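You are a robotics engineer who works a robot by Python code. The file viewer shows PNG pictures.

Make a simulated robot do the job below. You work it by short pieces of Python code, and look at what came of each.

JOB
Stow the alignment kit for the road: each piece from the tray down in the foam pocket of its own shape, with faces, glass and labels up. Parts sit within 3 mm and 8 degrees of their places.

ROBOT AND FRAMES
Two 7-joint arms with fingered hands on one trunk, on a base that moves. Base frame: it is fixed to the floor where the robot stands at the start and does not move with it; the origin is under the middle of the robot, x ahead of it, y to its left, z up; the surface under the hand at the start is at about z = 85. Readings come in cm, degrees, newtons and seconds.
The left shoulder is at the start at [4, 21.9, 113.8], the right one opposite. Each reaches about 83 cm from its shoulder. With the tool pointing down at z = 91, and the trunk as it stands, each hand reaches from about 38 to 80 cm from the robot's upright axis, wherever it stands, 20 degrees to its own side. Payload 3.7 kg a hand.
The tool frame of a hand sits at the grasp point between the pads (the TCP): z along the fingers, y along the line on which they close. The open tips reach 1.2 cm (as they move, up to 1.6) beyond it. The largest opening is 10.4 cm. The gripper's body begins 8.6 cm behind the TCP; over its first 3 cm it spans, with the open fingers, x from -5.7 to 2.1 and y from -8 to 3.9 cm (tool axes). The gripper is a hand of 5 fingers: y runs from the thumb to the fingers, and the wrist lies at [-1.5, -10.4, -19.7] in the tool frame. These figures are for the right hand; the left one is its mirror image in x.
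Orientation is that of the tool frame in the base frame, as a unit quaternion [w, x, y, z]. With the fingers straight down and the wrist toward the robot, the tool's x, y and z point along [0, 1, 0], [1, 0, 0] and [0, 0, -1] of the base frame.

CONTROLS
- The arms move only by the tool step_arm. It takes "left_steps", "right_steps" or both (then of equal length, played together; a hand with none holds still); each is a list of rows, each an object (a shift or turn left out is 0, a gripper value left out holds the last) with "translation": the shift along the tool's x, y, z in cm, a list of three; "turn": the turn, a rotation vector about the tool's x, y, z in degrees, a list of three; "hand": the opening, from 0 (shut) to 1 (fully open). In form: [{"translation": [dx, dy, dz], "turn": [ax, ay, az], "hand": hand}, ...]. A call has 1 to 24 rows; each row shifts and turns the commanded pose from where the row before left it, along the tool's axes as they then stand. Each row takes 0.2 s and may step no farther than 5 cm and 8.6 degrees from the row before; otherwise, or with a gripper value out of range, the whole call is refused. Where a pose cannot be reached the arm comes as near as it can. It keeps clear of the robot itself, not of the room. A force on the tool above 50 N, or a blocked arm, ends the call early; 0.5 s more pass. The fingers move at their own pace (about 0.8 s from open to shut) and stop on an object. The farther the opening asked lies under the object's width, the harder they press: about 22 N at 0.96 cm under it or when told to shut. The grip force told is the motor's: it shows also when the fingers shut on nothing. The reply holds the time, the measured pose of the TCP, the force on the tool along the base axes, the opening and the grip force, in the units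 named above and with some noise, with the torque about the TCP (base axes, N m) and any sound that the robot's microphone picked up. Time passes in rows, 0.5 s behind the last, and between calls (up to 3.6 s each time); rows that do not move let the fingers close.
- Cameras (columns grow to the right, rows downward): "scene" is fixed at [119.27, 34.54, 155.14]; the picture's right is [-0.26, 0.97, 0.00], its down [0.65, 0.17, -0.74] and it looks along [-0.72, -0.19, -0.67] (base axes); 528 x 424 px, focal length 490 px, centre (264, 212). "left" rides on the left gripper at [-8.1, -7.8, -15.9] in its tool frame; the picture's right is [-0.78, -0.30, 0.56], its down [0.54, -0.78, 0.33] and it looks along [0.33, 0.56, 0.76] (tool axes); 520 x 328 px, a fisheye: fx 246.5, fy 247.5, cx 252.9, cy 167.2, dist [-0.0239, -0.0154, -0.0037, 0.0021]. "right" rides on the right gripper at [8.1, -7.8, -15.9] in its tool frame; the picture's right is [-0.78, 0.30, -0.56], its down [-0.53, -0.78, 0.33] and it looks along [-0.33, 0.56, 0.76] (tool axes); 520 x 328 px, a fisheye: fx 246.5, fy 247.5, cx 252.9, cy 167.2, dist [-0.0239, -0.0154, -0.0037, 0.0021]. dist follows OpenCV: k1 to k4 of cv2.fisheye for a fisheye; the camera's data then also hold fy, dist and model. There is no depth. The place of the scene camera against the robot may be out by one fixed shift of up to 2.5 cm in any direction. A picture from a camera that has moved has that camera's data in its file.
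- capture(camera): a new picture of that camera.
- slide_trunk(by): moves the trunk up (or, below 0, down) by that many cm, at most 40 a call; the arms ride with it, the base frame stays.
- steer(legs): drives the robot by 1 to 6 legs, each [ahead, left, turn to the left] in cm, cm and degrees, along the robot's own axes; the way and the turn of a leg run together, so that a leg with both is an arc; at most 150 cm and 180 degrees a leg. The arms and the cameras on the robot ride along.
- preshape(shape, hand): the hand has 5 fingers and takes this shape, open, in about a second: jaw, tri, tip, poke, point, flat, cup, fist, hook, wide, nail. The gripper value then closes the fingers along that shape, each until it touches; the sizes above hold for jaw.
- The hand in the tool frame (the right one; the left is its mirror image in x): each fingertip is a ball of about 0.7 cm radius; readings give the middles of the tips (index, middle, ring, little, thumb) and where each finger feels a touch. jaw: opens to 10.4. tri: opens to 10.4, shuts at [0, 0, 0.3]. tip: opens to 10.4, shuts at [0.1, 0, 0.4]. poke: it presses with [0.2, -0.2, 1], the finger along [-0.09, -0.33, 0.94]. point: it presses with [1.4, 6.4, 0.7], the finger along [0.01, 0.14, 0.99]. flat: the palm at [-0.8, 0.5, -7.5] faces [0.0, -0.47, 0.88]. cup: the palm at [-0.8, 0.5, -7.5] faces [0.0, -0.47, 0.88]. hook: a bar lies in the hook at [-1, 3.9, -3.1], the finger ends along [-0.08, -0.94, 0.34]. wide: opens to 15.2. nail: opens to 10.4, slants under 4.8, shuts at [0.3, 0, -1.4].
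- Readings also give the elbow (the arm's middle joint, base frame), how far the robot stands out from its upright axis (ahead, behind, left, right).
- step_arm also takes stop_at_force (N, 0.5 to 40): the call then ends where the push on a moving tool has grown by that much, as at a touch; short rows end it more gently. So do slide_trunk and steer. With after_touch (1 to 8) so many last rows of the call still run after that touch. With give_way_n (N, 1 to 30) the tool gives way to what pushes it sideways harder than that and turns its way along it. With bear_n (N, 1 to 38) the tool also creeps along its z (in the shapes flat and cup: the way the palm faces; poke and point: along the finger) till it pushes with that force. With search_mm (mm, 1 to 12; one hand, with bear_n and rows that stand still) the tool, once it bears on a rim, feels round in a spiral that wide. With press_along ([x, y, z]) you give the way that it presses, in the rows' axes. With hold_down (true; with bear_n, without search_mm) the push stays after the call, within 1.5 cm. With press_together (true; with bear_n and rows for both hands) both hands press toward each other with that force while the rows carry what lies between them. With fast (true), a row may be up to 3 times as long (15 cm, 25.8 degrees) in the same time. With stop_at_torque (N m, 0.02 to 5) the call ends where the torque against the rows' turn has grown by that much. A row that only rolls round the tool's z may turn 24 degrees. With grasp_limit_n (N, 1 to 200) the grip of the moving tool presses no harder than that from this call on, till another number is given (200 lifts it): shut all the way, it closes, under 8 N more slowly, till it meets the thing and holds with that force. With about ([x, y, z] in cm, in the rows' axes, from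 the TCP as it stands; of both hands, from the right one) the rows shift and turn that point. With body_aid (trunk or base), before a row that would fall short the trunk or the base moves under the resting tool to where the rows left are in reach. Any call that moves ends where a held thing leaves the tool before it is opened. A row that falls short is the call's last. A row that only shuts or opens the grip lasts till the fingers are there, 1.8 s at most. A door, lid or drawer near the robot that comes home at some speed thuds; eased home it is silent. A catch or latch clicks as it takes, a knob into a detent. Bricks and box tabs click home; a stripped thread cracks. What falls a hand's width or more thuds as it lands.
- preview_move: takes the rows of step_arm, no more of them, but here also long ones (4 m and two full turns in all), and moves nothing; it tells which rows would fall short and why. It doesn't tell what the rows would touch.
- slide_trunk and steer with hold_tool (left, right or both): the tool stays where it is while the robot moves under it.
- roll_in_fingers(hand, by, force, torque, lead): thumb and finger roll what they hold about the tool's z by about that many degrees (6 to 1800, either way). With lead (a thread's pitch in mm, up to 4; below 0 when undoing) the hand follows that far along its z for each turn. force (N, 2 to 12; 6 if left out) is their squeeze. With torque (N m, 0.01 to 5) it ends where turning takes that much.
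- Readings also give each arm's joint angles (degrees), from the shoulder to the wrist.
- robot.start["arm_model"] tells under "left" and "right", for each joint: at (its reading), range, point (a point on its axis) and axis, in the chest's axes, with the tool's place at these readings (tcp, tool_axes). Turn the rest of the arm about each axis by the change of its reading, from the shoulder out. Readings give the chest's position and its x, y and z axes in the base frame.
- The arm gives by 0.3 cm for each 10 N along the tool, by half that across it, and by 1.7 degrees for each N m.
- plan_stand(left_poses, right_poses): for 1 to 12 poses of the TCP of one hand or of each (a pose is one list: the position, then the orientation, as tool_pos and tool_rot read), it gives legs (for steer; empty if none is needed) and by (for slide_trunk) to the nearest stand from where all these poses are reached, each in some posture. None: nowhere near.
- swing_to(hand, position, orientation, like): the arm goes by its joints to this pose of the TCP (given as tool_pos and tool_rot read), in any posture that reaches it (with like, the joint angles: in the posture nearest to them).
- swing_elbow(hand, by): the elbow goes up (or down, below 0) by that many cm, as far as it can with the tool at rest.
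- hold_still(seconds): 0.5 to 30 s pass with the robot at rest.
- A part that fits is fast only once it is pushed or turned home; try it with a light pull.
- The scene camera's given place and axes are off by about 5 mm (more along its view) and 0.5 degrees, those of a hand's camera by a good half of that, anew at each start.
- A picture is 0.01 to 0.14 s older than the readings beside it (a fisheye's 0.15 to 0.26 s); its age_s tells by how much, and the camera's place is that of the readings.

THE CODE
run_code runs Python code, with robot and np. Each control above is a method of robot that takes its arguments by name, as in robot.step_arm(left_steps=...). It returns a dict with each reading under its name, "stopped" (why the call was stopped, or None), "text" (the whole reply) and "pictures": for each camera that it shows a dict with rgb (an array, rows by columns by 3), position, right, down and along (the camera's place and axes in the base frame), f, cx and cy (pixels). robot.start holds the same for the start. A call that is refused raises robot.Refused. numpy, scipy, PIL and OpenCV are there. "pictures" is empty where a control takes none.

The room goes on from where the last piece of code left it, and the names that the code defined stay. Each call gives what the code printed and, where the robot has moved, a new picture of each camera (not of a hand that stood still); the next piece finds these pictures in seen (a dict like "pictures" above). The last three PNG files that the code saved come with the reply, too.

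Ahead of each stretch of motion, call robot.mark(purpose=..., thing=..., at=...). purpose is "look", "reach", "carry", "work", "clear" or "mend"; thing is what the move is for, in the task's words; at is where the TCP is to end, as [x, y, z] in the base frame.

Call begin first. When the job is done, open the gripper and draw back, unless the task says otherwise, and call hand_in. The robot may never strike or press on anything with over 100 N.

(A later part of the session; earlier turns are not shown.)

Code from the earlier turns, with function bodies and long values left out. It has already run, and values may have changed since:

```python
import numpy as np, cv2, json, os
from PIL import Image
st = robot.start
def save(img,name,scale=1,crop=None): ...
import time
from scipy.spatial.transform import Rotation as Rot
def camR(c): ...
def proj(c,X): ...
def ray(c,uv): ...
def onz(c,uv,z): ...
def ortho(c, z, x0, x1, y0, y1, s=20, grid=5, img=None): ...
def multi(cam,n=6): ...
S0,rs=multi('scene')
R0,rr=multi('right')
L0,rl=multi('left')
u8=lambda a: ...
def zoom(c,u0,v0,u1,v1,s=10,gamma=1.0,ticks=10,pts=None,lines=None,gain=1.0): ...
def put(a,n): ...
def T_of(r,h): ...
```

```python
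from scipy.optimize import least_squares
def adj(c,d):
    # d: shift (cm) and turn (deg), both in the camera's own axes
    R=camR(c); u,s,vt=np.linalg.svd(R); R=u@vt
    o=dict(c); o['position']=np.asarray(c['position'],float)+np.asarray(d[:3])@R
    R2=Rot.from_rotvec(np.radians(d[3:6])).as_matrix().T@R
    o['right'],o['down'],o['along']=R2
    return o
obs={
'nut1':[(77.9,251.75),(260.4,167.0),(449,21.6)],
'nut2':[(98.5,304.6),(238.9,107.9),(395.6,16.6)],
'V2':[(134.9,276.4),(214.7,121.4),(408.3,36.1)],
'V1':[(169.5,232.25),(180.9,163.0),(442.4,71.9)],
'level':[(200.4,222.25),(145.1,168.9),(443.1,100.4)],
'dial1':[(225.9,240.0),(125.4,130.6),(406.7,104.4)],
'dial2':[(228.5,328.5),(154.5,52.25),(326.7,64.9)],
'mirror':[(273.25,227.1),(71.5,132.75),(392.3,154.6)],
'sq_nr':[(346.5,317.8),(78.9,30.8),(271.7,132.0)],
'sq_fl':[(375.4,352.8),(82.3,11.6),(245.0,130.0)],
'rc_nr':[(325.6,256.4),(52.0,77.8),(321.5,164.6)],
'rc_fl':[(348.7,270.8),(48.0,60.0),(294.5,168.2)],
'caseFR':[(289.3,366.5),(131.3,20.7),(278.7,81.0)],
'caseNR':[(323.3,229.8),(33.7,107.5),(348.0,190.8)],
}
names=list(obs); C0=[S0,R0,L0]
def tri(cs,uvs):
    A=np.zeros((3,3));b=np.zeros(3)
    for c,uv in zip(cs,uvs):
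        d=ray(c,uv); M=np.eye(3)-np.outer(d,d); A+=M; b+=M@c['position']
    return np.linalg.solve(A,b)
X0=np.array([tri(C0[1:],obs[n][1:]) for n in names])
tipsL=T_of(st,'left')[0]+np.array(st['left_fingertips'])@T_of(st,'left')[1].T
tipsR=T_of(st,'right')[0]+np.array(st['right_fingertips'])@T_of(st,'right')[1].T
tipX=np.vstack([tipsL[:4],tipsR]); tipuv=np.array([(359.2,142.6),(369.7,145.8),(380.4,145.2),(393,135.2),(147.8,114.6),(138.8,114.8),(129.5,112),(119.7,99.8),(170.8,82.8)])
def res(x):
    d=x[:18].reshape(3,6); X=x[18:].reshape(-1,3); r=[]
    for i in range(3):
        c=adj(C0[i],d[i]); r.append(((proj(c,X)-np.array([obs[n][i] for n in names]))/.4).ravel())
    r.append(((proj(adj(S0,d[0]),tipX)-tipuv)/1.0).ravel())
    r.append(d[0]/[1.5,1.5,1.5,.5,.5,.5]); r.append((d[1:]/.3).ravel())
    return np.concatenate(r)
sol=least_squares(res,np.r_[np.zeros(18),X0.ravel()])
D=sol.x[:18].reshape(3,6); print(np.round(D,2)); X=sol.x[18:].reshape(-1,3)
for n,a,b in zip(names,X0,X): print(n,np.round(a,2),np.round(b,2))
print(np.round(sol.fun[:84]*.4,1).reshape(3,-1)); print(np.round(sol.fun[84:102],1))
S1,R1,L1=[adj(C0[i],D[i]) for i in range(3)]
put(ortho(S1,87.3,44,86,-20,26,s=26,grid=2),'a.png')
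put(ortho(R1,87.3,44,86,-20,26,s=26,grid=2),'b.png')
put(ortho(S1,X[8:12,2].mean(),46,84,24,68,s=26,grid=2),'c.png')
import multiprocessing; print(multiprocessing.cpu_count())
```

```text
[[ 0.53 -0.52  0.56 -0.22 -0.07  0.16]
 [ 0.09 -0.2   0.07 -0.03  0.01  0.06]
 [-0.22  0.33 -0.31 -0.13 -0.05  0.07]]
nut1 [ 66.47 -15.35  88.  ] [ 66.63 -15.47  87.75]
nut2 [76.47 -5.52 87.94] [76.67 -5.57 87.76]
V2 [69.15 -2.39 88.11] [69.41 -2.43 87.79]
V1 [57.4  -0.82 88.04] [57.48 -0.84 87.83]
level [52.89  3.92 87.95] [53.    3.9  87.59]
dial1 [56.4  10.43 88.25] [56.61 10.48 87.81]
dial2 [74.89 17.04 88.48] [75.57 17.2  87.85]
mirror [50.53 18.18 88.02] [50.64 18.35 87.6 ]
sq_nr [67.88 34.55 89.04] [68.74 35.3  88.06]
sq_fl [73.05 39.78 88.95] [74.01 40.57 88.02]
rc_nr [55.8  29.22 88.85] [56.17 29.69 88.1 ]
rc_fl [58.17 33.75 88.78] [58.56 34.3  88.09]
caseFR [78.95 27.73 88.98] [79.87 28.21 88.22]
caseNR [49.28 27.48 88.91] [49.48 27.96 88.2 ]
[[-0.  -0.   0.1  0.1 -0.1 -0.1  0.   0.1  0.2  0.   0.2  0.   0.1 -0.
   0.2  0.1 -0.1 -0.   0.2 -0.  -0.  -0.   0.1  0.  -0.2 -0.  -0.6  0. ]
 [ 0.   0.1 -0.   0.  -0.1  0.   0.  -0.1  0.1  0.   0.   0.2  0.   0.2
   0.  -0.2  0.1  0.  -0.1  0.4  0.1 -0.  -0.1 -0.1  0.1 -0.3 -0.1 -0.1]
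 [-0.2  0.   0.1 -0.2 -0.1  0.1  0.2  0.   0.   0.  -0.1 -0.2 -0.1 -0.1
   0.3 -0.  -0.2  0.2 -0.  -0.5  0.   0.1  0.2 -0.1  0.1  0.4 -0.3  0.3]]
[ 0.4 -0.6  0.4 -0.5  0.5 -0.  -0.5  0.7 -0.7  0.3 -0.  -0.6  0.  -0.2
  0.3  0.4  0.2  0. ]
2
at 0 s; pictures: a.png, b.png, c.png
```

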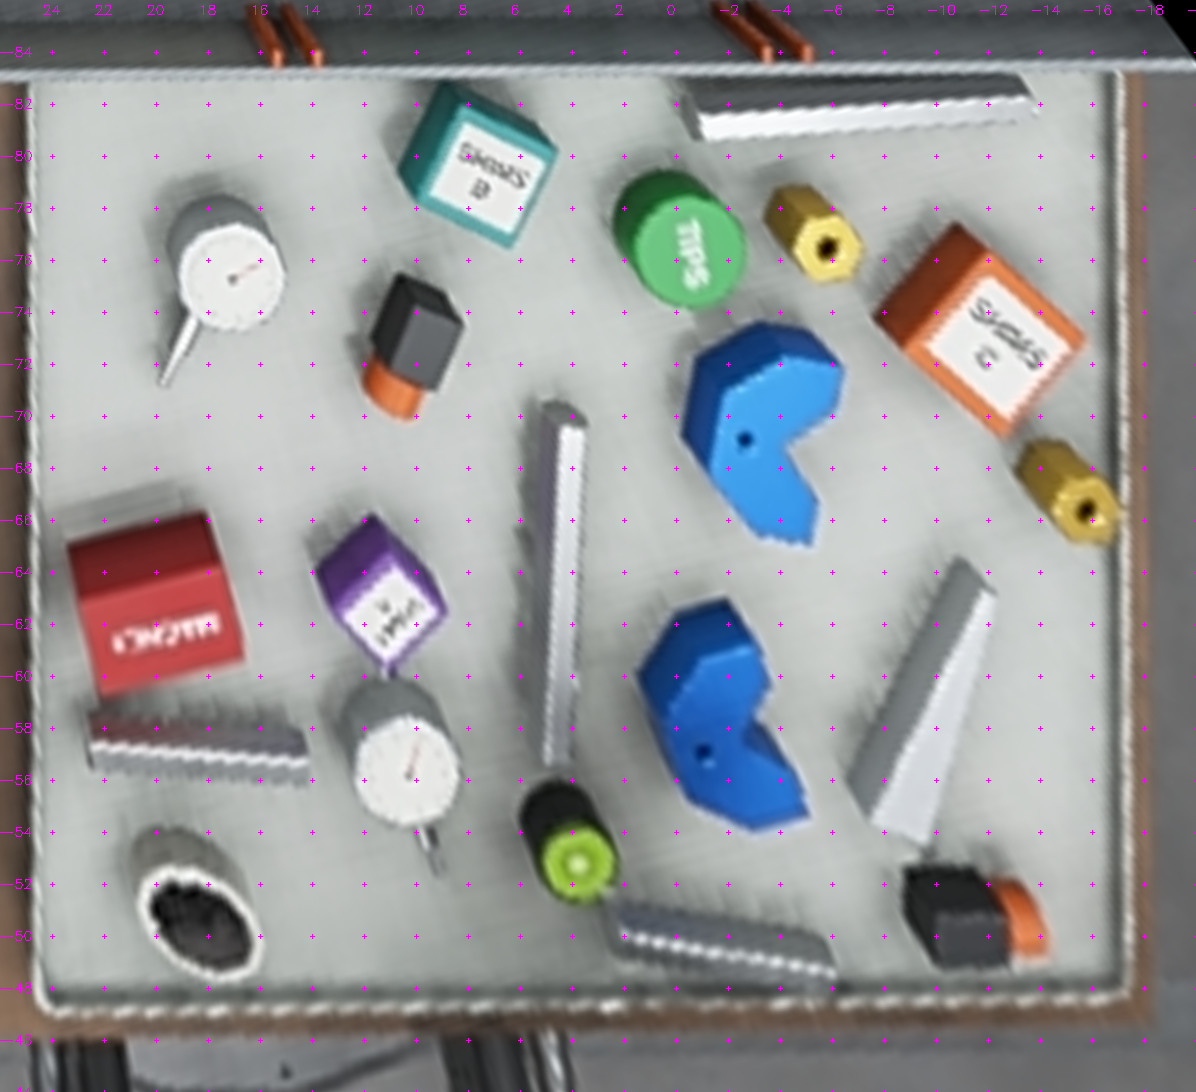

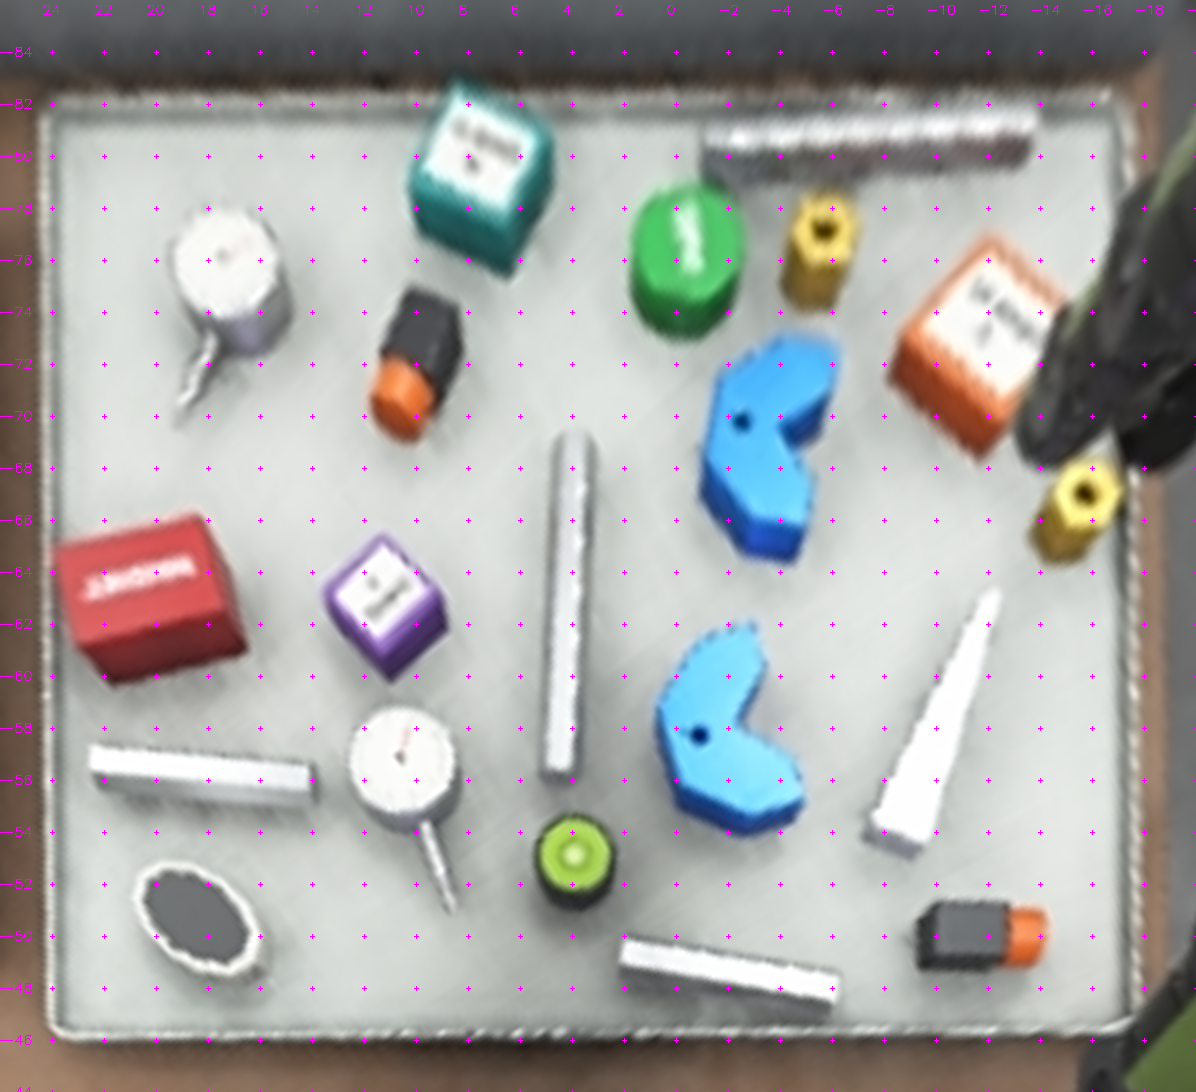

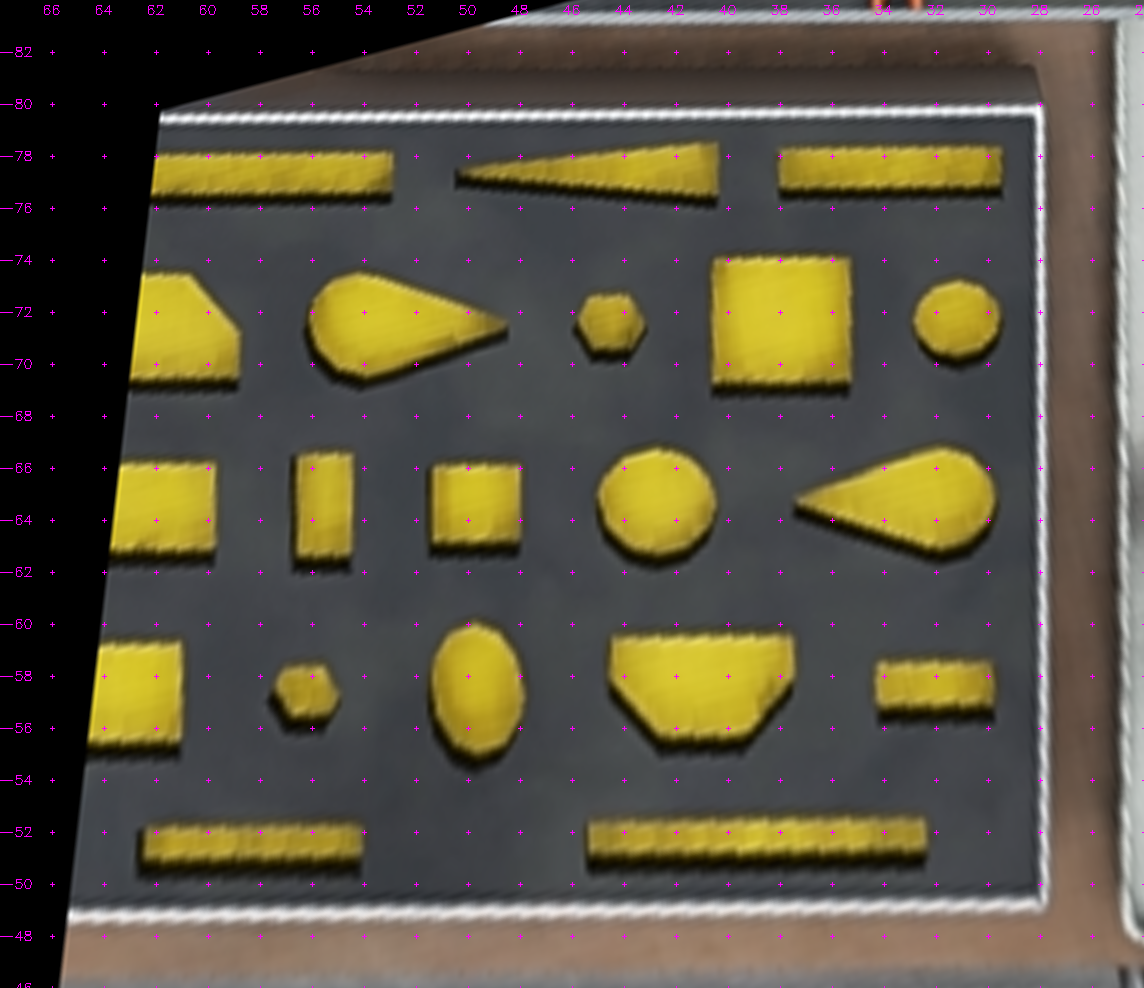

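```python
src = r'''
import numpy as np, cv2
from scipy.spatial.transform import Rotation as Rot
def dense(V,step=0.25):
    V=np.asarray(V,float); N=np.roll(V,-1,0); out=[]
    for a,b in zip(V,N):
        n=max(1,int(np.ceil(np.linalg.norm(b-a)/step))); out.append(a+(b-a)*(np.arange(n)/n)[:,None])
    return np.vstack(out)
def cover(p,W,H):
    q=np.roll(p,-1,0); d=q-p
    n=np.maximum(1,np.ceil(np.abs(d).max(1)/0.5).astype(int)); n=np.minimum(n,400)
    idx=np.repeat(np.arange(len(p)),n); k=np.arange(len(idx))-np.repeat(np.cumsum(n)-n,n)
    t=(k+.5)/n[idx]; m=p[idx]+d[idx]*t[:,None]; dy=d[idx,1]/n[idx]
    x=np.clip(m[:,0]+.5,0,W); y=m[:,1]+1
    ok=(y>0)&(y<H+1); x=x[ok];y=y[ok];dy=dy[ok]
    xi=np.floor(x).astype(int); yi=np.floor(y).astype(int); fx=x-xi; fy=y-yi; S=W+2
    i=yi*S+xi
    acc=np.bincount(np.concatenate([i,i+1,i+S,i+S+1]),np.concatenate([dy*(1-fx)*(1-fy),dy*fx*(1-fy),dy*(1-fx)*fy,dy*fx*fy]),(H+3)*S).reshape(H+3,S)
    return np.clip(np.abs(np.cumsum(acc[1:H+1,:W],1)),0,1).astype(np.float32)
def ccw(P):
    P=np.asarray(P,float); a=np.sum(P[:,0]*np.roll(P[:,1],-1)-P[:,1]*np.roll(P[:,0],-1))
    return P if a>0 else P[::-1]
def circ(a,b=None,n=24,ph=0):
    t=np.arange(n)*2*np.pi/n+ph; return np.stack([a*np.cos(t),(a if b is None else b)*np.sin(t)],1)
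def rect(a,b): return np.array([[a,b],[-a,b],[-a,-b],[a,-b]])/2
def atz(P,z): return np.c_[P,np.full(len(P),z)]
def prism(P,z0,z1,name,grp=1):
    P=ccw(P); F=[]; n=len(P)
    for i in range(n):
        a,b=P[i],P[(i+1)%n]; e=b-a; nn=np.array([e[1],-e[0],0]); nn=nn/(np.linalg.norm(nn)+1e-12)
        F.append((np.array([[*a,z0],[*b,z0],[*b,z1],[*a,z1]]),nn,name+'s%d'%(i//grp),0))
    F.append((atz(P,z1),np.array([0,0,1.]),name+'t',1)); F.append((atz(P,z0),np.array([0,0,-1.]),name+'b',1))
    return F
def xprism(P,x0,x1,name,grp=1):   # P in (y,z)
    return [(V[:,[2,0,1]],n[[2,0,1]],g,t) for V,n,g,t in prism(P,x0,x1,name,grp)]
def decal(P,z,name): return [(atz(P,z),np.array([0,0,1.]),name,2)]
def vpoly(s):
    a,h,b,d,e,c=[s[k] for k in 'a w b d e c'.split()]
    return np.array([(-a,h/2),(-b,h/2),(0,h/2-d),(b,h/2),(a,h/2),(a,h/2-e),(c,-h/2),(-c,-h/2),(-a,h/2-e)])
def solids(kind,s):
    h=s['h']
    if kind=='shim': return [prism(rect(s['a'],s['a']),0,h,'p')+decal(rect(s['l'],s['l']),h,'lab')]
    if kind=='box': return [prism(rect(s['a'],s['b']),0,h,'p')]
    if kind=='cyl': return [prism(circ(s['a']/2),0,h,'p',3)]
    if kind=='level': return [prism(circ(s['a']/2),0,h,'p',3)+decal(circ(s['l']/2),h,'g')+decal(circ(.3),h,'bub')]
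    if kind=='mirror': return [prism(circ(s['a']/2,s['b']/2),0,h,'p',2)+decal(circ(s['la']/2,s['lb']/2),h,'g')]
    if kind=='nut': return [prism(circ(s['a']/np.sqrt(3),n=6),0,h,'p')+decal(circ(s['l']/2,n=12),h,'hole')]
    if kind=='V': return [prism(vpoly(s),0,h,'p')+decal(circ(.3,n=12)+[s['hx'],s['hy']],h,'hole')]
    if kind=='wedge':
        L=s['a']/2; return [prism(np.array([(-L,-s['b']/2),(L,-s['c']/2),(L,s['c']/2),(-L,s['b']/2)]),0,h,'p')]
    if kind=='rod':
        P=circ(1/np.sqrt(3),n=6)*[s['b']*np.sqrt(3)/2,h]+[0,h/2]; return [xprism(P,-s['a']/2,s['a']/2,'p')]
    if kind=='clamp':
        L=s['a']/2; x1=-L+s['l']
        return [prism(rect(s['l'],s['b'])+[(x1-L)/2,0],0,h,'p'),xprism(circ(s['k']/2,n=16)+[0,s['kz']],x1,L,'k',2)]
    if kind=='dial':
        return [prism(circ(s['a']/2),0,h,'p',3)+decal(circ(.15,n=8),h,'hub'),
                xprism(circ(.28,n=8)+[0,s['kz']],s['a']/2,s['a']/2+.55*(s['l']-s['a']/2),'k',2),xprism(circ(.18,n=8)+[0,s['kz']],s['a']/2+.55*(s['l']-s['a']/2),s['l'],'m',2)]
def outline(kind,s):
    if kind=='shim': return rect(s['a'],s['a'])
    if kind in('box','rod','clamp'): return rect(s['a'],s['b'])
    if kind in('cyl','level'): return circ(s['a']/2,n=s.get('n',24))
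    if kind=='mirror': return circ(s['a']/2,s['b']/2)
    if kind=='nut': return circ(s['a']/np.sqrt(3),n=6)
    if kind=='V':
        a,h,e,c=[s[k] for k in 'a w e c'.split()]
        return ccw([(-a,h/2),(a,h/2),(a,h/2-e),(c,-h/2),(-c,-h/2),(-a,h/2-e)])
    if kind=='wedge':
        L=s['a']/2; return np.array([(-L,-s['b']/2),(L,-s['c']/2),(L,s['c']/2),(-L,s['b']/2)])
    if kind=='dial':
        r=s['a']/2; w=s.get('t',.36)/2; L=s['l']; dd=np.hypot(L,w); t0=np.arctan2(w,L)+np.arccos(r/dd)
        t=np.linspace(t0,2*np.pi-t0,16); return np.vstack([[L,-w],[L,w],np.stack([r*np.cos(t),r*np.sin(t)],1)])
def poseR(p):
    R=Rot.from_euler('z',p['yaw'],degrees=True).as_matrix()
    if p.get('rx',0) or p.get('ry',0): R=Rot.from_rotvec(np.radians([p.get('rx',0),p.get('ry',0),0])).as_matrix()@R
    return R,np.array([p['x'],p['y'],p['z']])
'''
open('geo.py','w').write(src); exec(src)
SS=2
def toroi(c,X,roi,du=(0,0)): return (proj(c,X)+du-[roi[0],roi[1]]+.5)*SS-.5
def render(o,c,roi,du=(0,0)):
    W=(roi[2]-roi[0])*SS;H=(roi[3]-roi[1])*SS; p=o['p']; R,t=poseR(p); cp=c['position']; L={}
    cv_=lambda V,st=1.5: cover(toroi(c,dense(V,st) if len(V)<8 else V,roi,du),W,H)
    if o.get('pocket'):
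        P=outline(o['kind'],p); top=cv_(atz(P,0)@R.T+t); fl=cv_(atz(P,-p['dep'])@R.T+t)
        y=np.minimum(top,fl); L['wall']=top-y; L['floor']=y; L['bg']=1-top
        L['ao']=y*(1-cv2.GaussianBlur(fl,(0,0),o.get('aos',.7)*SS*c['f']/np.linalg.norm(t-cp)))
    else:
        So=solids(o['kind'],p); tot=np.zeros((H,W),np.float32)
        cl=R.T@(cp-t)
        if o['kind']=='clamp': order=[0,1] if cl[0]>-p['a']/2+p['l'] else [1,0]
        elif o['kind']=='dial': order=[0,1,2] if cl[0]>p['a']/2 else [2,1,0]
        else: order=[0]
        for k in order:
            side={};caps={};dec=[]
            for V,n,g,ty in So[k]:
                if n@(cl-V[0])<=0: continue
                cvv=cv_(V@R.T+t)
                if ty==0: side[g]=side.get(g,0)+cvv
                elif ty==1: caps[g]=cvv
                else: dec.append((g,cvv))
            ss=sum(side.values()) if side else np.zeros((H,W),np.float32); cs=sum(caps.values()) if caps else np.zeros((H,W),np.float32)
            al=np.clip(ss+cs,0,1); f=(al-cs).clip(0)/np.maximum(ss,1e-6)
            N={g:v*f for g,v in side.items()}; N.update(caps)
            for g,v in dec:
                for kk in N: N[kk]=N[kk]*(1-v)
                N[g]=v
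            for kk in L: L[kk]=L[kk]*(1-al)
            L.update(N); tot=tot*(1-al)+al
        L['bg']=1-tot
        if o.get('shadow',True):
            ft=cv_(atz(outline(o['kind'] if o['kind']!='dial' else 'cyl',p),0)@R.T+t)
            L['ao']=L['bg']*cv2.GaussianBlur(ft,(0,0),.8*SS*c['f']/np.linalg.norm(t-cp))
    out={}
    for g,v in L.items():
        v=cv2.resize(v.astype(np.float32),(W//SS,H//SS),interpolation=cv2.INTER_AREA)
        out[g]=cv2.GaussianBlur(v,(0,0),c.get('psf',.6))
    return out
def allverts(o):
    R,t=poseR(o['p'])
    if o.get('pocket'): return atz(outline(o['kind'],o['p']),0)@R.T+t
    return np.vstack([f[0] for s in solids(o['kind'],o['p']) for f in s])@R.T+t
def wires(o,c):
    R,t=poseR(o['p'])
    if o.get('pocket'):
        V=dense(atz(outline(o['kind'],o['p']),0),1)@R.T+t; return [proj(c,np.vstack([V,V[:1]]))]
    cl=R.T@(c['position']-t); out=[]
    for s in solids(o['kind'],o['p']):
        for V,n,g,ty in s:
            if n@(cl-V[0])>0:
                if ty==0 and len(s)>14:
                    out+= [proj(c,V[:2]@R.T+t),proj(c,V[2:]@R.T+t)]
                else:
                    V=dense(V,1)@R.T+t; out.append(proj(c,np.vstack([V,V[:1]])))
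    return out
def sil(o,c,shape,dil=0):
    m=np.zeros(shape,np.uint8); R,t=poseR(o['p'])
    if np.dot(t-c['position'],c['along'])<0.5: return m
    if o.get('pocket'): Fs=[atz(outline(o['kind'],o['p']),0)]
    else: Fs=[f[0] for s in solids(o['kind'],o['p']) for f in s]
    for V in Fs: cv2.fillPoly(m,[(proj(c,V@R.T+t)*16).round().astype(np.int32)],1,shift=4)
    if dil: m=cv2.dilate(m,cv2.getStructuringElement(cv2.MORPH_ELLIPSE,(2*dil+1,2*dil+1)))
    return m
class View:
    def __init__(s,o,c,others=(),band=3,mask=None):
        s.o=o;s.c=c; im=np.asarray(c['rgb'],np.float32); sh=im.shape[:2]
        own=sil(o,c,sh); m=cv2.dilate(own,cv2.getStructuringElement(cv2.MORPH_ELLIPSE,(2*band+1,2*band+1))).astype(bool)
        n0=m.sum(); s.ok=False
        if n0<20: return
        ys,xs=np.nonzero(m); s.roi=(max(xs.min()-3,0),max(ys.min()-3,0),min(xs.max()+4,sh[1]),min(ys.max()+4,sh[0]))
        d0=np.linalg.norm(poseR(o['p'])[1]-c['position'])
        for q in others:
            if q is o or np.hypot(q['p']['x']-o['p']['x'],q['p']['y']-o['p']['y'])>16: continue
            mm=sil(q,c,sh,1).astype(bool)
            m&=~mm
        if 'bad' in c: m&=~c['bad']
        if mask is not None: m&=~mask
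        r=s.roi; s.m=m[r[1]:r[3],r[0]:r[2]]; s.frac=s.m.sum()/n0
        uv=proj(c,allverts(o)); s.inside=np.mean((uv[:,0]>0)&(uv[:,0]<sh[1])&(uv[:,1]>0)&(uv[:,1]<sh[0]))
        if s.m.sum()<30: return
        s.I=im[r[1]:r[3],r[0]:r[2]][s.m]; yy,xx=np.nonzero(s.m); s.gx=(xx-xx.mean())/max(xx.std(),1); s.gy=(yy-yy.mean())/max(yy.std(),1)
        s.w=np.ones(len(s.I)); s.ok=True; s.du=np.zeros(2)
    def basis(s,o=None,c=None,du=None,keys=None):
        L=render(o or s.o,c or s.c,s.roi,s.du if du is None else du)
        if keys is None: keys=s.keys=list(L)
        z=np.zeros(len(s.I),np.float32); B=[L[k][s.m] if k in L else z for k in keys]; bg=L['bg'][s.m]
        ex=[bg*s.gx,bg*s.gy]
        for k in ('pt','floor'):
            if k in keys: v=B[keys.index(k)]; ex+=[v*s.gx,v*s.gy]
        return np.stack(B+ex,1)
    def solve(s,B,it=3):
        mu=s.I.mean(0); nk=len(s.keys); pri=np.zeros((B.shape[1],3)); lam=np.full(B.shape[1],.02); lam[nk:]=2
        for i,k in enumerate(s.keys):
            if k!='ao': pri[i]=mu
            else: lam[i]=.1
        for i in range(it):
            s.N=(B*s.w[:,None]).T@B+np.diag(lam); s.col=np.linalg.solve(s.N,(B*s.w[:,None]).T@s.I+lam[:,None]*pri)
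            r=s.I-B@s.col; e=np.linalg.norm(r,axis=1); s.sc=max(np.percentile(e,70),8); s.w=1/(1+(e/(2.5*s.sc))**2)
        s.rms=np.sqrt(np.mean(e**2)); s.cost=np.sum(np.log1p((e/30)**2)); return r
    def lin(s,perturb):
        B=s.basis(); r=s.solve(B); J=[]
        for kw,step in perturb:
            dI=((s.basis(keys=s.keys,**kw)-B)@s.col)/step
            dI=dI-B@np.linalg.solve(s.N,(B*s.w[:,None]).T@dI); J.append((dI*np.sqrt(s.w)[:,None]).ravel())
        J=np.stack(J,1)/s.sc; rr=(r*np.sqrt(s.w)[:,None]).ravel()/s.sc
        return J.T@J,J.T@rr
def fit(o,cams,free,others=(),iters=6,prior=None,dus=0.2,band=3,minfrac=.45,masks=None,verbose=False):
    p0=dict(o['p']); prior=prior or {}
    for it in range(iters):
        if it in(0,2,4):
            Vs=[View(o,c,others,band,None if masks is None else masks[i]) for i,c in enumerate(cams)]; Vs=[v for v in Vs if v.ok and v.frac>minfrac and v.inside>.4]
            if not Vs: return None
        n=len(free); H=np.zeros((n,n)); g=np.zeros(n)
        for v in Vs:
            pert=[]
            for k in free:
                stp=.3 if k in('yaw','rx','ry') else .015; q=dict(o); q['p']=dict(o['p']); q['p'][k]=q['p'].get(k,0)+stp; pert.append((dict(o=q),stp))
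            pert+=[(dict(du=v.du+[.1,0]),.1),(dict(du=v.du+[0,.1]),.1)]
            A,b=v.lin(pert); A=A*.3;b=b*.3; ds=v.c.get('dus',dus)
            A[n:,n:]+=np.eye(2)/ds**2; b[n:]-=v.du/ds**2
            v.K=np.linalg.inv(A[n:,n:]); v.A=A; v.b=b
            H+=A[:n,:n]-A[:n,n:]@v.K@A[n:,:n]; g+=b[:n]-A[:n,n:]@v.K@b[n:]
        for i,k in enumerate(free):
            sg=prior.get(k,20 if k in('yaw','rx','ry') else 1.); H[i,i]+=1/sg**2; g[i]-=(o['p'].get(k,0)-p0.get(k,0))/sg**2
        d=np.linalg.solve(H,g); lim=np.array([5 if k in('yaw','rx','ry') else .25 for k in free]); f=min(1,1/np.max(np.abs(d)/lim+1e-9)); d*=f
        for k,x in zip(free,d): o['p'][k]=o['p'].get(k,0)+x
        for v in Vs: v.du=v.du+f*v.K@(v.b[n:]-v.A[n:,:n]@d/f)
    o['sd']=dict(zip(free,np.sqrt(np.diag(np.linalg.inv(H))))); o['views']=Vs
    return Vs
def fmt(o,keys=None): return ' '.join('%s=%.2f'%(k,v) for k,v in o['p'].items() if keys is None or k in keys)
ZT=85.6
def mk(kind,x,y,yaw,**s): return dict(kind=kind,p=dict(x=x,y=y,z=ZT,yaw=yaw,**s))
Vs_=dict(a=3.4,w=4.0,b=1.9,d=1.6,e=1.5,c=1.5,h=2.1,hx=-.45,hy=-.9)
parts=dict(
 shimA=mk('shim',62.8,11.2,45,a=3.1,l=2.4,h=2.2), shimB=mk('shim',79.3,7.3,-27,a=3.9,l=3.0,h=2.2), shimC=mk('shim',73.1,-12.1,48,a=4.9,l=3.7,h=2.2),
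 magnet=mk('box',62.9,20.2,104,a=5.5,b=3.5,h=3.0), tips=mk('cyl',76.5,-.45,0,a=4.2,h=2.0), level=mk('level',53,3.9,0,a=2.9,l=2.4,h=2.0),
 mirror=mk('mirror',50.65,18.35,50,a=5.3,b=3.4,la=4.5,lb=2.8,h=2.0), nut1=mk('nut',66.63,-15.47,15,a=2.2,l=.8,h=2.1), nut2=mk('nut',76.67,-5.57,10,a=2.2,l=.8,h=2.1),
 V1=mk('V',58.0,-1.9,194,**Vs_), V2=mk('V',68.8,-3.5,171,**Vs_), wedge=mk('wedge',58.7,-10.2,-21,a=10,b=2.1,c=.5,h=1.8),
 rodS1=mk('rod',48.7,-2.1,80,a=8.3,b=1.7,h=1.5), rodS2=mk('rod',56.6,18.2,85,a=8.3,b=1.7,h=1.5), rodL1=mk('rod',63.1,4.2,-2,a=12.8,b=1.7,h=1.5), rodL2=mk('rod',81.3,-7.2,-87,a=12.8,b=1.7,h=1.5),
 clamp1=mk('clamp',50.1,-11.8,-91,a=4.3,b=2.1,l=2.9,h=2.1,k=2.0,kz=1.05), clamp2=mk('clamp',72.2,10.0,158,a=4.3,b=2.1,l=2.9,h=2.1,k=2.0,kz=1.05),
 dial1=mk('dial',56.6,10.48,-161,a=4.0,l=5.3,h=2.2,kz=1.1), dial2=mk('dial',75.57,17.2,150,a=4.0,l=5.3,h=2.2,kz=1.1))
S1['psf']=.45;R1['psf']=.6;L1['psf']=.8
def showfit(c,objs,roi,s,col=(255,0,0),**k):
    return zoom(c,*roi,s=s,lines=[(w,col) for o in objs for w in wires(o,c)],**k)
put(showfit(S1,parts.values(),(30,190,300,365),5),'a.png')
put(showfit(R1,parts.values(),(50,35,290,250),5),'b.png')
t0=time.time(); v=fit(parts['magnet'],[S1,R1,L1],['x','y','z','yaw','a','b','h'],parts.values()); print(time.time()-t0,fmt(parts['magnet']),parts['magnet']['sd'],[(k.du,k.rms) for k in v])
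```

```text
0.8292500972747803 x=62.84 y=20.07 z=85.79 yaw=104.19 a=5.68 b=3.68 h=2.77 {'x': np.float64(0.020527693525391254), 'y': np.float64(0.01883353926590889), 'z': np.float64(0.025107628373993593), 'yaw': np.float64(0.1607650988501264), 'a': np.float64(0.012541080103943118), 'b': np.float64(0.013359367074570935), 'h': np.float64(0.01842422291152645)} [(array([-0.05340225, -0.12587737]), np.float64(41.621087339032734)), (array([-0.06209896, -0.13642129]), np.float64(45.07655028798498)), (array([-0.19828826,  0.10943358]), np.float64(37.004504215028))]
at 0 s; pictures: a.png, b.png
```

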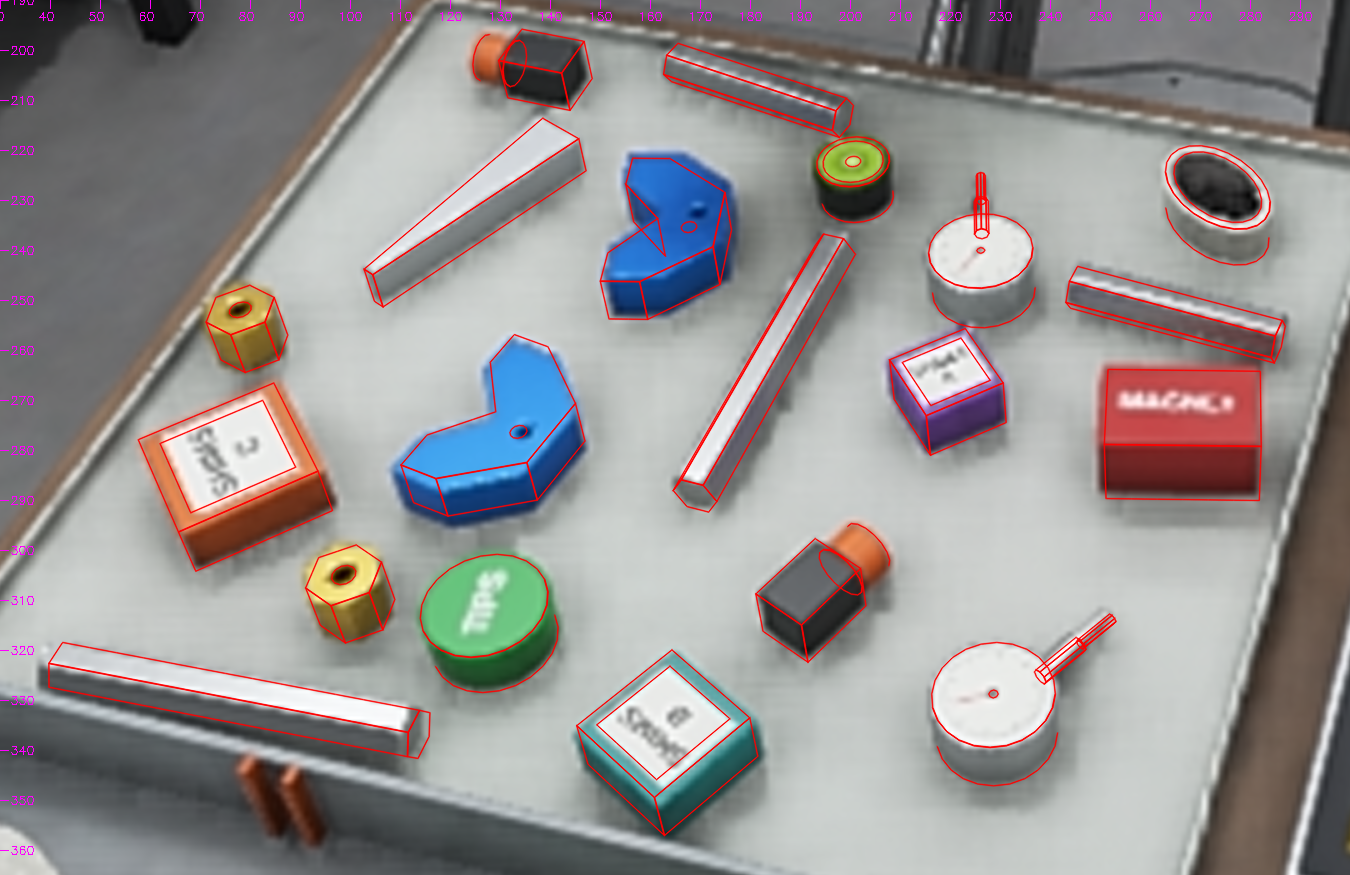

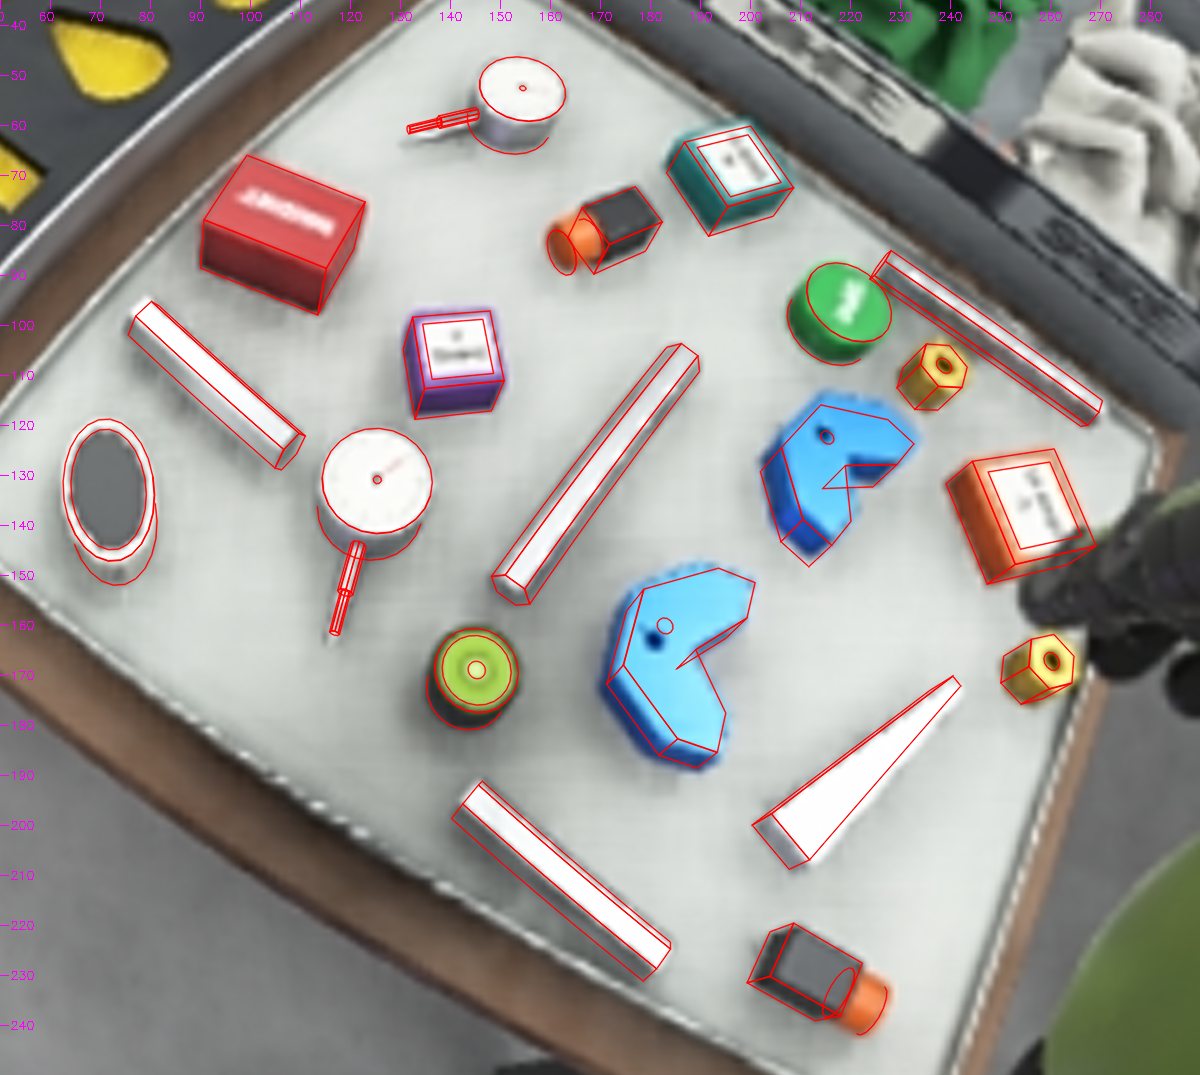

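```python
def polymask(sh,*polys):
    m=np.zeros(sh,np.uint8)
    for P_ in polys: cv2.fillPoly(m,[np.array(P_,np.int32)],1)
    return m.astype(bool)
def border(c):
    g=np.asarray(c['rgb']).max(2)<14; n,lab=cv2.connectedComponents(g.astype(np.uint8)); m=np.zeros_like(g)
    for q in [(0,0),(0,-1),(-1,0),(-1,-1)]:
        if lab[q]>0: m|=lab==lab[q]
    return cv2.dilate(m.astype(np.uint8),np.ones((5,5),np.uint8)).astype(bool)
S1['bad']=polymask((424,528),[(20,325),(170,355),(170,424),(20,424)])
R1['bad']=border(R1)|polymask((328,520),[(251,152),(255,146),(265,138),(280,130),(300,130),(300,180),(267,170),(266,162),(254,162)])
L1['bad']=border(L1)|polymask((328,520),[(100,100),(200,119),(232,132),(254,146),(254,158),(240,162),(238,170),(224,176),(200,182),(225,197),(242,217),(250,240),(290,270),(290,300),(235,275),(205,255),(100,328)])
shape_free=dict(shim=['a','l','h'],box=['a','b','h'],cyl=['a','h'],level=['a','l','h'],mirror=['a','b','la','lb','h'],nut=['a','l','h'],V=['a','w','b','d','e','c','h','hx','hy'],wedge=['a','b','c','h'],rod=['a','b','h'],clamp=['a','b','l','h','k','kz'],dial=['a','l','h','kz'])
parts['V1']['p'].update(hx=.45,hy=-1.0)
t0=time.time()
for n,o in parts.items():
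    o['p']['z']=85.8; o['p']['h']=o['p']['h']-(.15 if n!='magnet' else 0)
    fr=['x','y','z']+([] if o['kind'] in('cyl','level') else ['yaw'])+shape_free[o['kind']]
    v=fit(o,[S1,R1,L1],fr,parts.values(),iters=7)
    print(n,fmt(o),[np.round(k.du,2).tolist() for k in v])
print(time.time()-t0)
put(showfit(S1,parts.values(),(30,190,300,365),5),'a.png')
put(showfit(R1,parts.values(),(50,35,290,250),5),'b.png')
ZF=88.07
def mp(kind,x,y,yaw,**s): return dict(kind=kind,pocket=True,p=dict(x=x,y=y,z=ZF,yaw=yaw,dep=.8,**s))
pockets=dict(
 rodL_n=mp('rod',51.55,38.9,90.5,a=13.1,b=2.0), rodS_n=mp('rod',51.3,58.4,90.5,a=8.7,b=2.0), rodS_f=mp('rod',77.35,33.8,90.5,a=8.7,b=2.0), rodL_f=mp('rod',77.15,59.45,90.5,a=13.1,b=2.0),
 clamp_n=mp('clamp',57.45,32.05,90.5,a=4.6,b=2.3), clamp_f=mp('clamp',64.3,55.55,0.5,a=4.6,b=2.3),
 V_n=mp('V',57.35,41.0,-89.5,a=3.55,w=4.5,e=1.9,c=1.7), V_f=mp('V',71.25,62.35,90.5,a=3.55,w=4.5,e=1.9,c=1.7),
 mirror=mp('mirror',57.25,49.65,0.5,a=5.6,b=3.6), nut_n=mp('nut',57.15,56.3,30.5,a=2.45), nut_f=mp('nut',71.45,44.5,30.5,a=2.45),
 shimB=mp('shim',57.1,63.15,.5,a=4.3), shimA=mp('shim',64.45,49.75,.5,a=3.5), shimC=mp('shim',71.5,38.0,.5,a=5.3),
 magnet=mp('box',64.35,62.7,90.5,a=6.0,b=3.9), tips=mp('cyl',64.55,42.75,0,a=4.5), level=mp('level',71.6,31.2,0,a=3.3),
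 dial_n=mp('dial',64.6,31.9,90.5,a=4.3,l=5.6,t=.5), dial_f=mp('dial',71.35,54.1,-89.5,a=4.3,l=5.6,t=.5), wedge=mp('wedge',77.2,45.4,90.5,a=10.1,b=2.5,c=.5))
pfree=dict(shim=['a'],box=['a','b'],cyl=['a'],level=['a'],mirror=['a','b'],nut=['a'],V=['a','w','e','c'],wedge=['a','b','c'],rod=['a','b'],clamp=['a','b'],dial=['a','l','t'])
for n,o in pockets.items():
    fr=['x','y','dep']+([] if o['kind'] in('cyl','level') else ['yaw'])+pfree[o['kind']]
    v=fit(o,[S1,R1,L1],fr,[],iters=5,prior=dict(a=.2,b=.2),minfrac=.6)
    print(n,fmt(o),[np.round(k.du,2).tolist() for k in v or []])
put(showfit(S1,pockets.values(),(285,225,528,424),5.5),'c.png')
```

```text
shimA x=62.85 y=11.21 z=85.67 yaw=44.13 a=3.25 l=2.73 h=2.14 [[-0.04, -0.13], [-0.06, -0.12], [-0.06, 0.22]]
shimB x=79.40 y=7.41 z=85.62 yaw=-26.48 a=4.10 l=3.17 h=2.10 [[0.07, 0.01], [0.03, -0.39], [0.12, 0.01]]
shimC x=73.01 y=-11.99 z=85.71 yaw=48.72 a=5.08 l=3.91 h=2.07 [[-0.01, 0.23], [0.27, 0.08], [0.1, -0.14]]
magnet x=62.84 y=20.09 z=85.85 yaw=104.25 a=5.68 b=3.69 h=2.75 [[-0.14, 0.03], [-0.03, 0.02], [-0.09, 0.19]]
tips x=76.43 y=-0.40 z=85.77 yaw=0.00 a=4.32 h=1.88 [[-0.09, 0.19], [0.0, 0.23], [0.13, 0.08]]
level x=53.00 y=3.84 z=85.75 yaw=0.00 a=3.12 l=2.75 h=1.85 [[0.01, 0.16], [-0.16, -0.08], [-0.22, 0.3]]
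mirror x=50.64 y=18.32 z=85.71 yaw=52.43 a=5.51 b=3.55 la=4.57 lb=2.86 h=1.86 [[-0.02, 0.17], [-0.13, -0.06], [-0.26, 0.25]]
nut1 x=66.68 y=-15.52 z=85.48 yaw=30.04 a=2.35 l=0.89 h=2.19 [[0.13, -0.06], [0.27, 0.11], [0.04, -0.07]]
nut2 x=76.69 y=-5.61 z=85.45 yaw=11.91 a=2.23 l=0.86 h=2.23 [[0.06, 0.04], [0.05, -0.07], [0.11, -0.03]]
V1 x=57.77 y=-1.72 z=85.70 yaw=196.41 a=3.47 w=4.34 b=1.81 d=1.75 e=2.15 c=1.59 h=2.12 hx=0.01 hy=-0.97 [[-0.15, 0.19], [0.15, 0.33], [0.31, 0.18]]
V2 x=69.15 y=-3.46 z=85.56 yaw=169.60 a=3.49 w=4.32 b=1.78 d=1.74 e=2.18 c=1.56 h=2.10 hx=-0.03 hy=-1.00 [[0.04, 0.0], [0.18, -0.42], [-0.2, -0.17]]
wedge x=58.61 y=-10.19 z=85.73 yaw=-21.08 a=10.03 b=2.44 c=0.64 h=1.74 [[-0.1, 0.26], [0.31, 0.67], [0.38, 0.55]]
rodS1 x=48.60 y=-2.05 z=85.56 yaw=79.96 a=8.48 b=1.68 h=1.68 [[0.03, -0.17], [0.3, -0.02], [0.03, 0.11]]
rodS2 x=56.56 y=18.30 z=85.65 yaw=85.22 a=8.36 b=1.73 h=1.41 [[-0.03, 0.13], [-0.34, 0.09], [0.12, 0.06]]
rodL1 x=62.97 y=4.21 z=85.45 yaw=-2.58 a=12.96 b=1.87 h=1.67 [[0.08, 0.06], [0.04, 0.09], [0.11, 0.06]]
rodL2 x=81.29 y=-7.47 z=85.70 yaw=-86.50 a=12.76 b=1.89 h=1.36 [[-0.05, 0.36], [0.06, 0.11], [0.06, 0.36]]
clamp1 x=50.15 y=-11.87 z=85.69 yaw=-90.44 a=4.19 b=2.02 l=2.82 h=2.05 k=2.11 kz=1.16 [[-0.02, 0.16], [0.13, 0.04], [0.11, 0.29]]
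clamp2 x=72.19 y=10.09 z=85.77 yaw=156.97 a=4.26 b=2.00 l=2.84 h=2.09 k=2.09 kz=1.05 [[-0.13, 0.34], [0.04, -0.01], [-0.17, -0.02]]
dial1 x=56.57 y=10.49 z=85.56 yaw=-160.93 a=4.06 l=5.34 h=2.14 kz=1.13 [[-0.11, 0.41], [-0.01, 0.18], [0.08, 0.16]]
dial2 x=75.57 y=17.24 z=85.69 yaw=150.07 a=4.06 l=5.15 h=1.99 kz=1.13 [[-0.22, 0.06], [-0.22, 0.23], [0.27, 0.26]]
36.29997277259827
rodL_n x=51.51 y=39.00 z=88.07 yaw=90.41 dep=0.74 a=13.12 b=2.03 [[-0.16, -0.11], [0.04, -0.12], [0.06, -0.26]]
rodS_n x=51.22 y=58.41 z=88.07 yaw=90.82 dep=0.74 a=8.68 b=1.99 [[0.08, 0.06]]
rodS_f x=77.35 y=33.81 z=88.07 yaw=90.50 dep=0.72 a=8.62 b=1.99 [[-0.11, -0.13], [0.05, 0.07], [0.0, 0.16]]
rodL_f x=77.07 y=59.62 z=88.07 yaw=90.60 dep=0.73 a=13.43 b=1.99 [[0.04, 0.02]]
clamp_n x=57.37 y=32.07 z=88.07 yaw=90.40 dep=0.73 a=4.57 b=2.37 [[-0.16, -0.07], [0.1, 0.03], [0.01, -0.04]]
clamp_f x=64.26 y=55.63 z=88.07 yaw=0.09 dep=0.75 a=4.57 b=2.39 [[0.01, -0.01]]
V_n x=57.31 y=41.08 z=88.07 yaw=-89.76 dep=0.70 a=3.57 w=4.55 e=2.28 c=1.66 [[-0.05, -0.16], [0.0, -0.08], [-0.11, 0.04]]
V_f x=71.15 y=62.45 z=88.07 yaw=90.90 dep=0.72 a=3.64 w=4.56 e=2.35 c=1.77 [[0.07, 0.03]]
mirror x=57.16 y=49.73 z=88.07 yaw=0.58 dep=0.72 a=5.71 b=3.70 [[-0.04, 0.0]]
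nut_n x=57.07 y=56.30 z=88.07 yaw=31.56 dep=0.72 a=2.56 [[0.03, -0.0]]
nut_f x=71.37 y=44.55 z=88.07 yaw=30.84 dep=0.70 a=2.57 [[-0.04, -0.15], [-0.05, -0.03]]
shimB x=56.98 y=63.23 z=88.07 yaw=0.34 dep=0.72 a=4.46 [[0.06, 0.1]]
shimA x=64.37 y=49.78 z=88.07 yaw=0.16 dep=0.71 a=3.57 [[0.02, -0.13], [-0.13, -0.07]]
shimC x=71.44 y=37.98 z=88.07 yaw=0.36 dep=0.74 a=5.38 [[0.08, -0.08], [-0.11, -0.09], [-0.14, 0.16]]
magnet x=64.17 y=62.82 z=88.07 yaw=90.07 dep=0.73 a=6.22 b=3.96 [[0.09, 0.07]]
tips x=64.46 y=42.76 z=88.07 yaw=0.00 dep=0.71 a=4.64 [[0.1, -0.12], [0.02, -0.07], [-0.2, 0.2]]
level x=71.50 y=31.19 z=88.07 yaw=0.00 dep=0.72 a=3.39 [[-0.08, -0.12], [-0.11, 0.02], [0.02, 0.21]]
dial_n x=64.54 y=31.91 z=88.07 yaw=90.74 dep=0.71 a=4.43 l=5.60 t=0.68 [[-0.18, -0.11], [-0.02, -0.01], [-0.01, 0.07]]
dial_f x=71.24 y=54.09 z=88.07 yaw=-89.41 dep=0.72 a=4.47 l=5.62 t=0.67 [[0.04, 0.05]]
wedge x=77.22 y=45.43 z=88.07 yaw=90.73 dep=0.70 a=10.09 b=2.60 c=0.69 [[0.05, -0.01], [-0.11, -0.09]]
at 0 s; pictures: a.png, b.png, c.png
```

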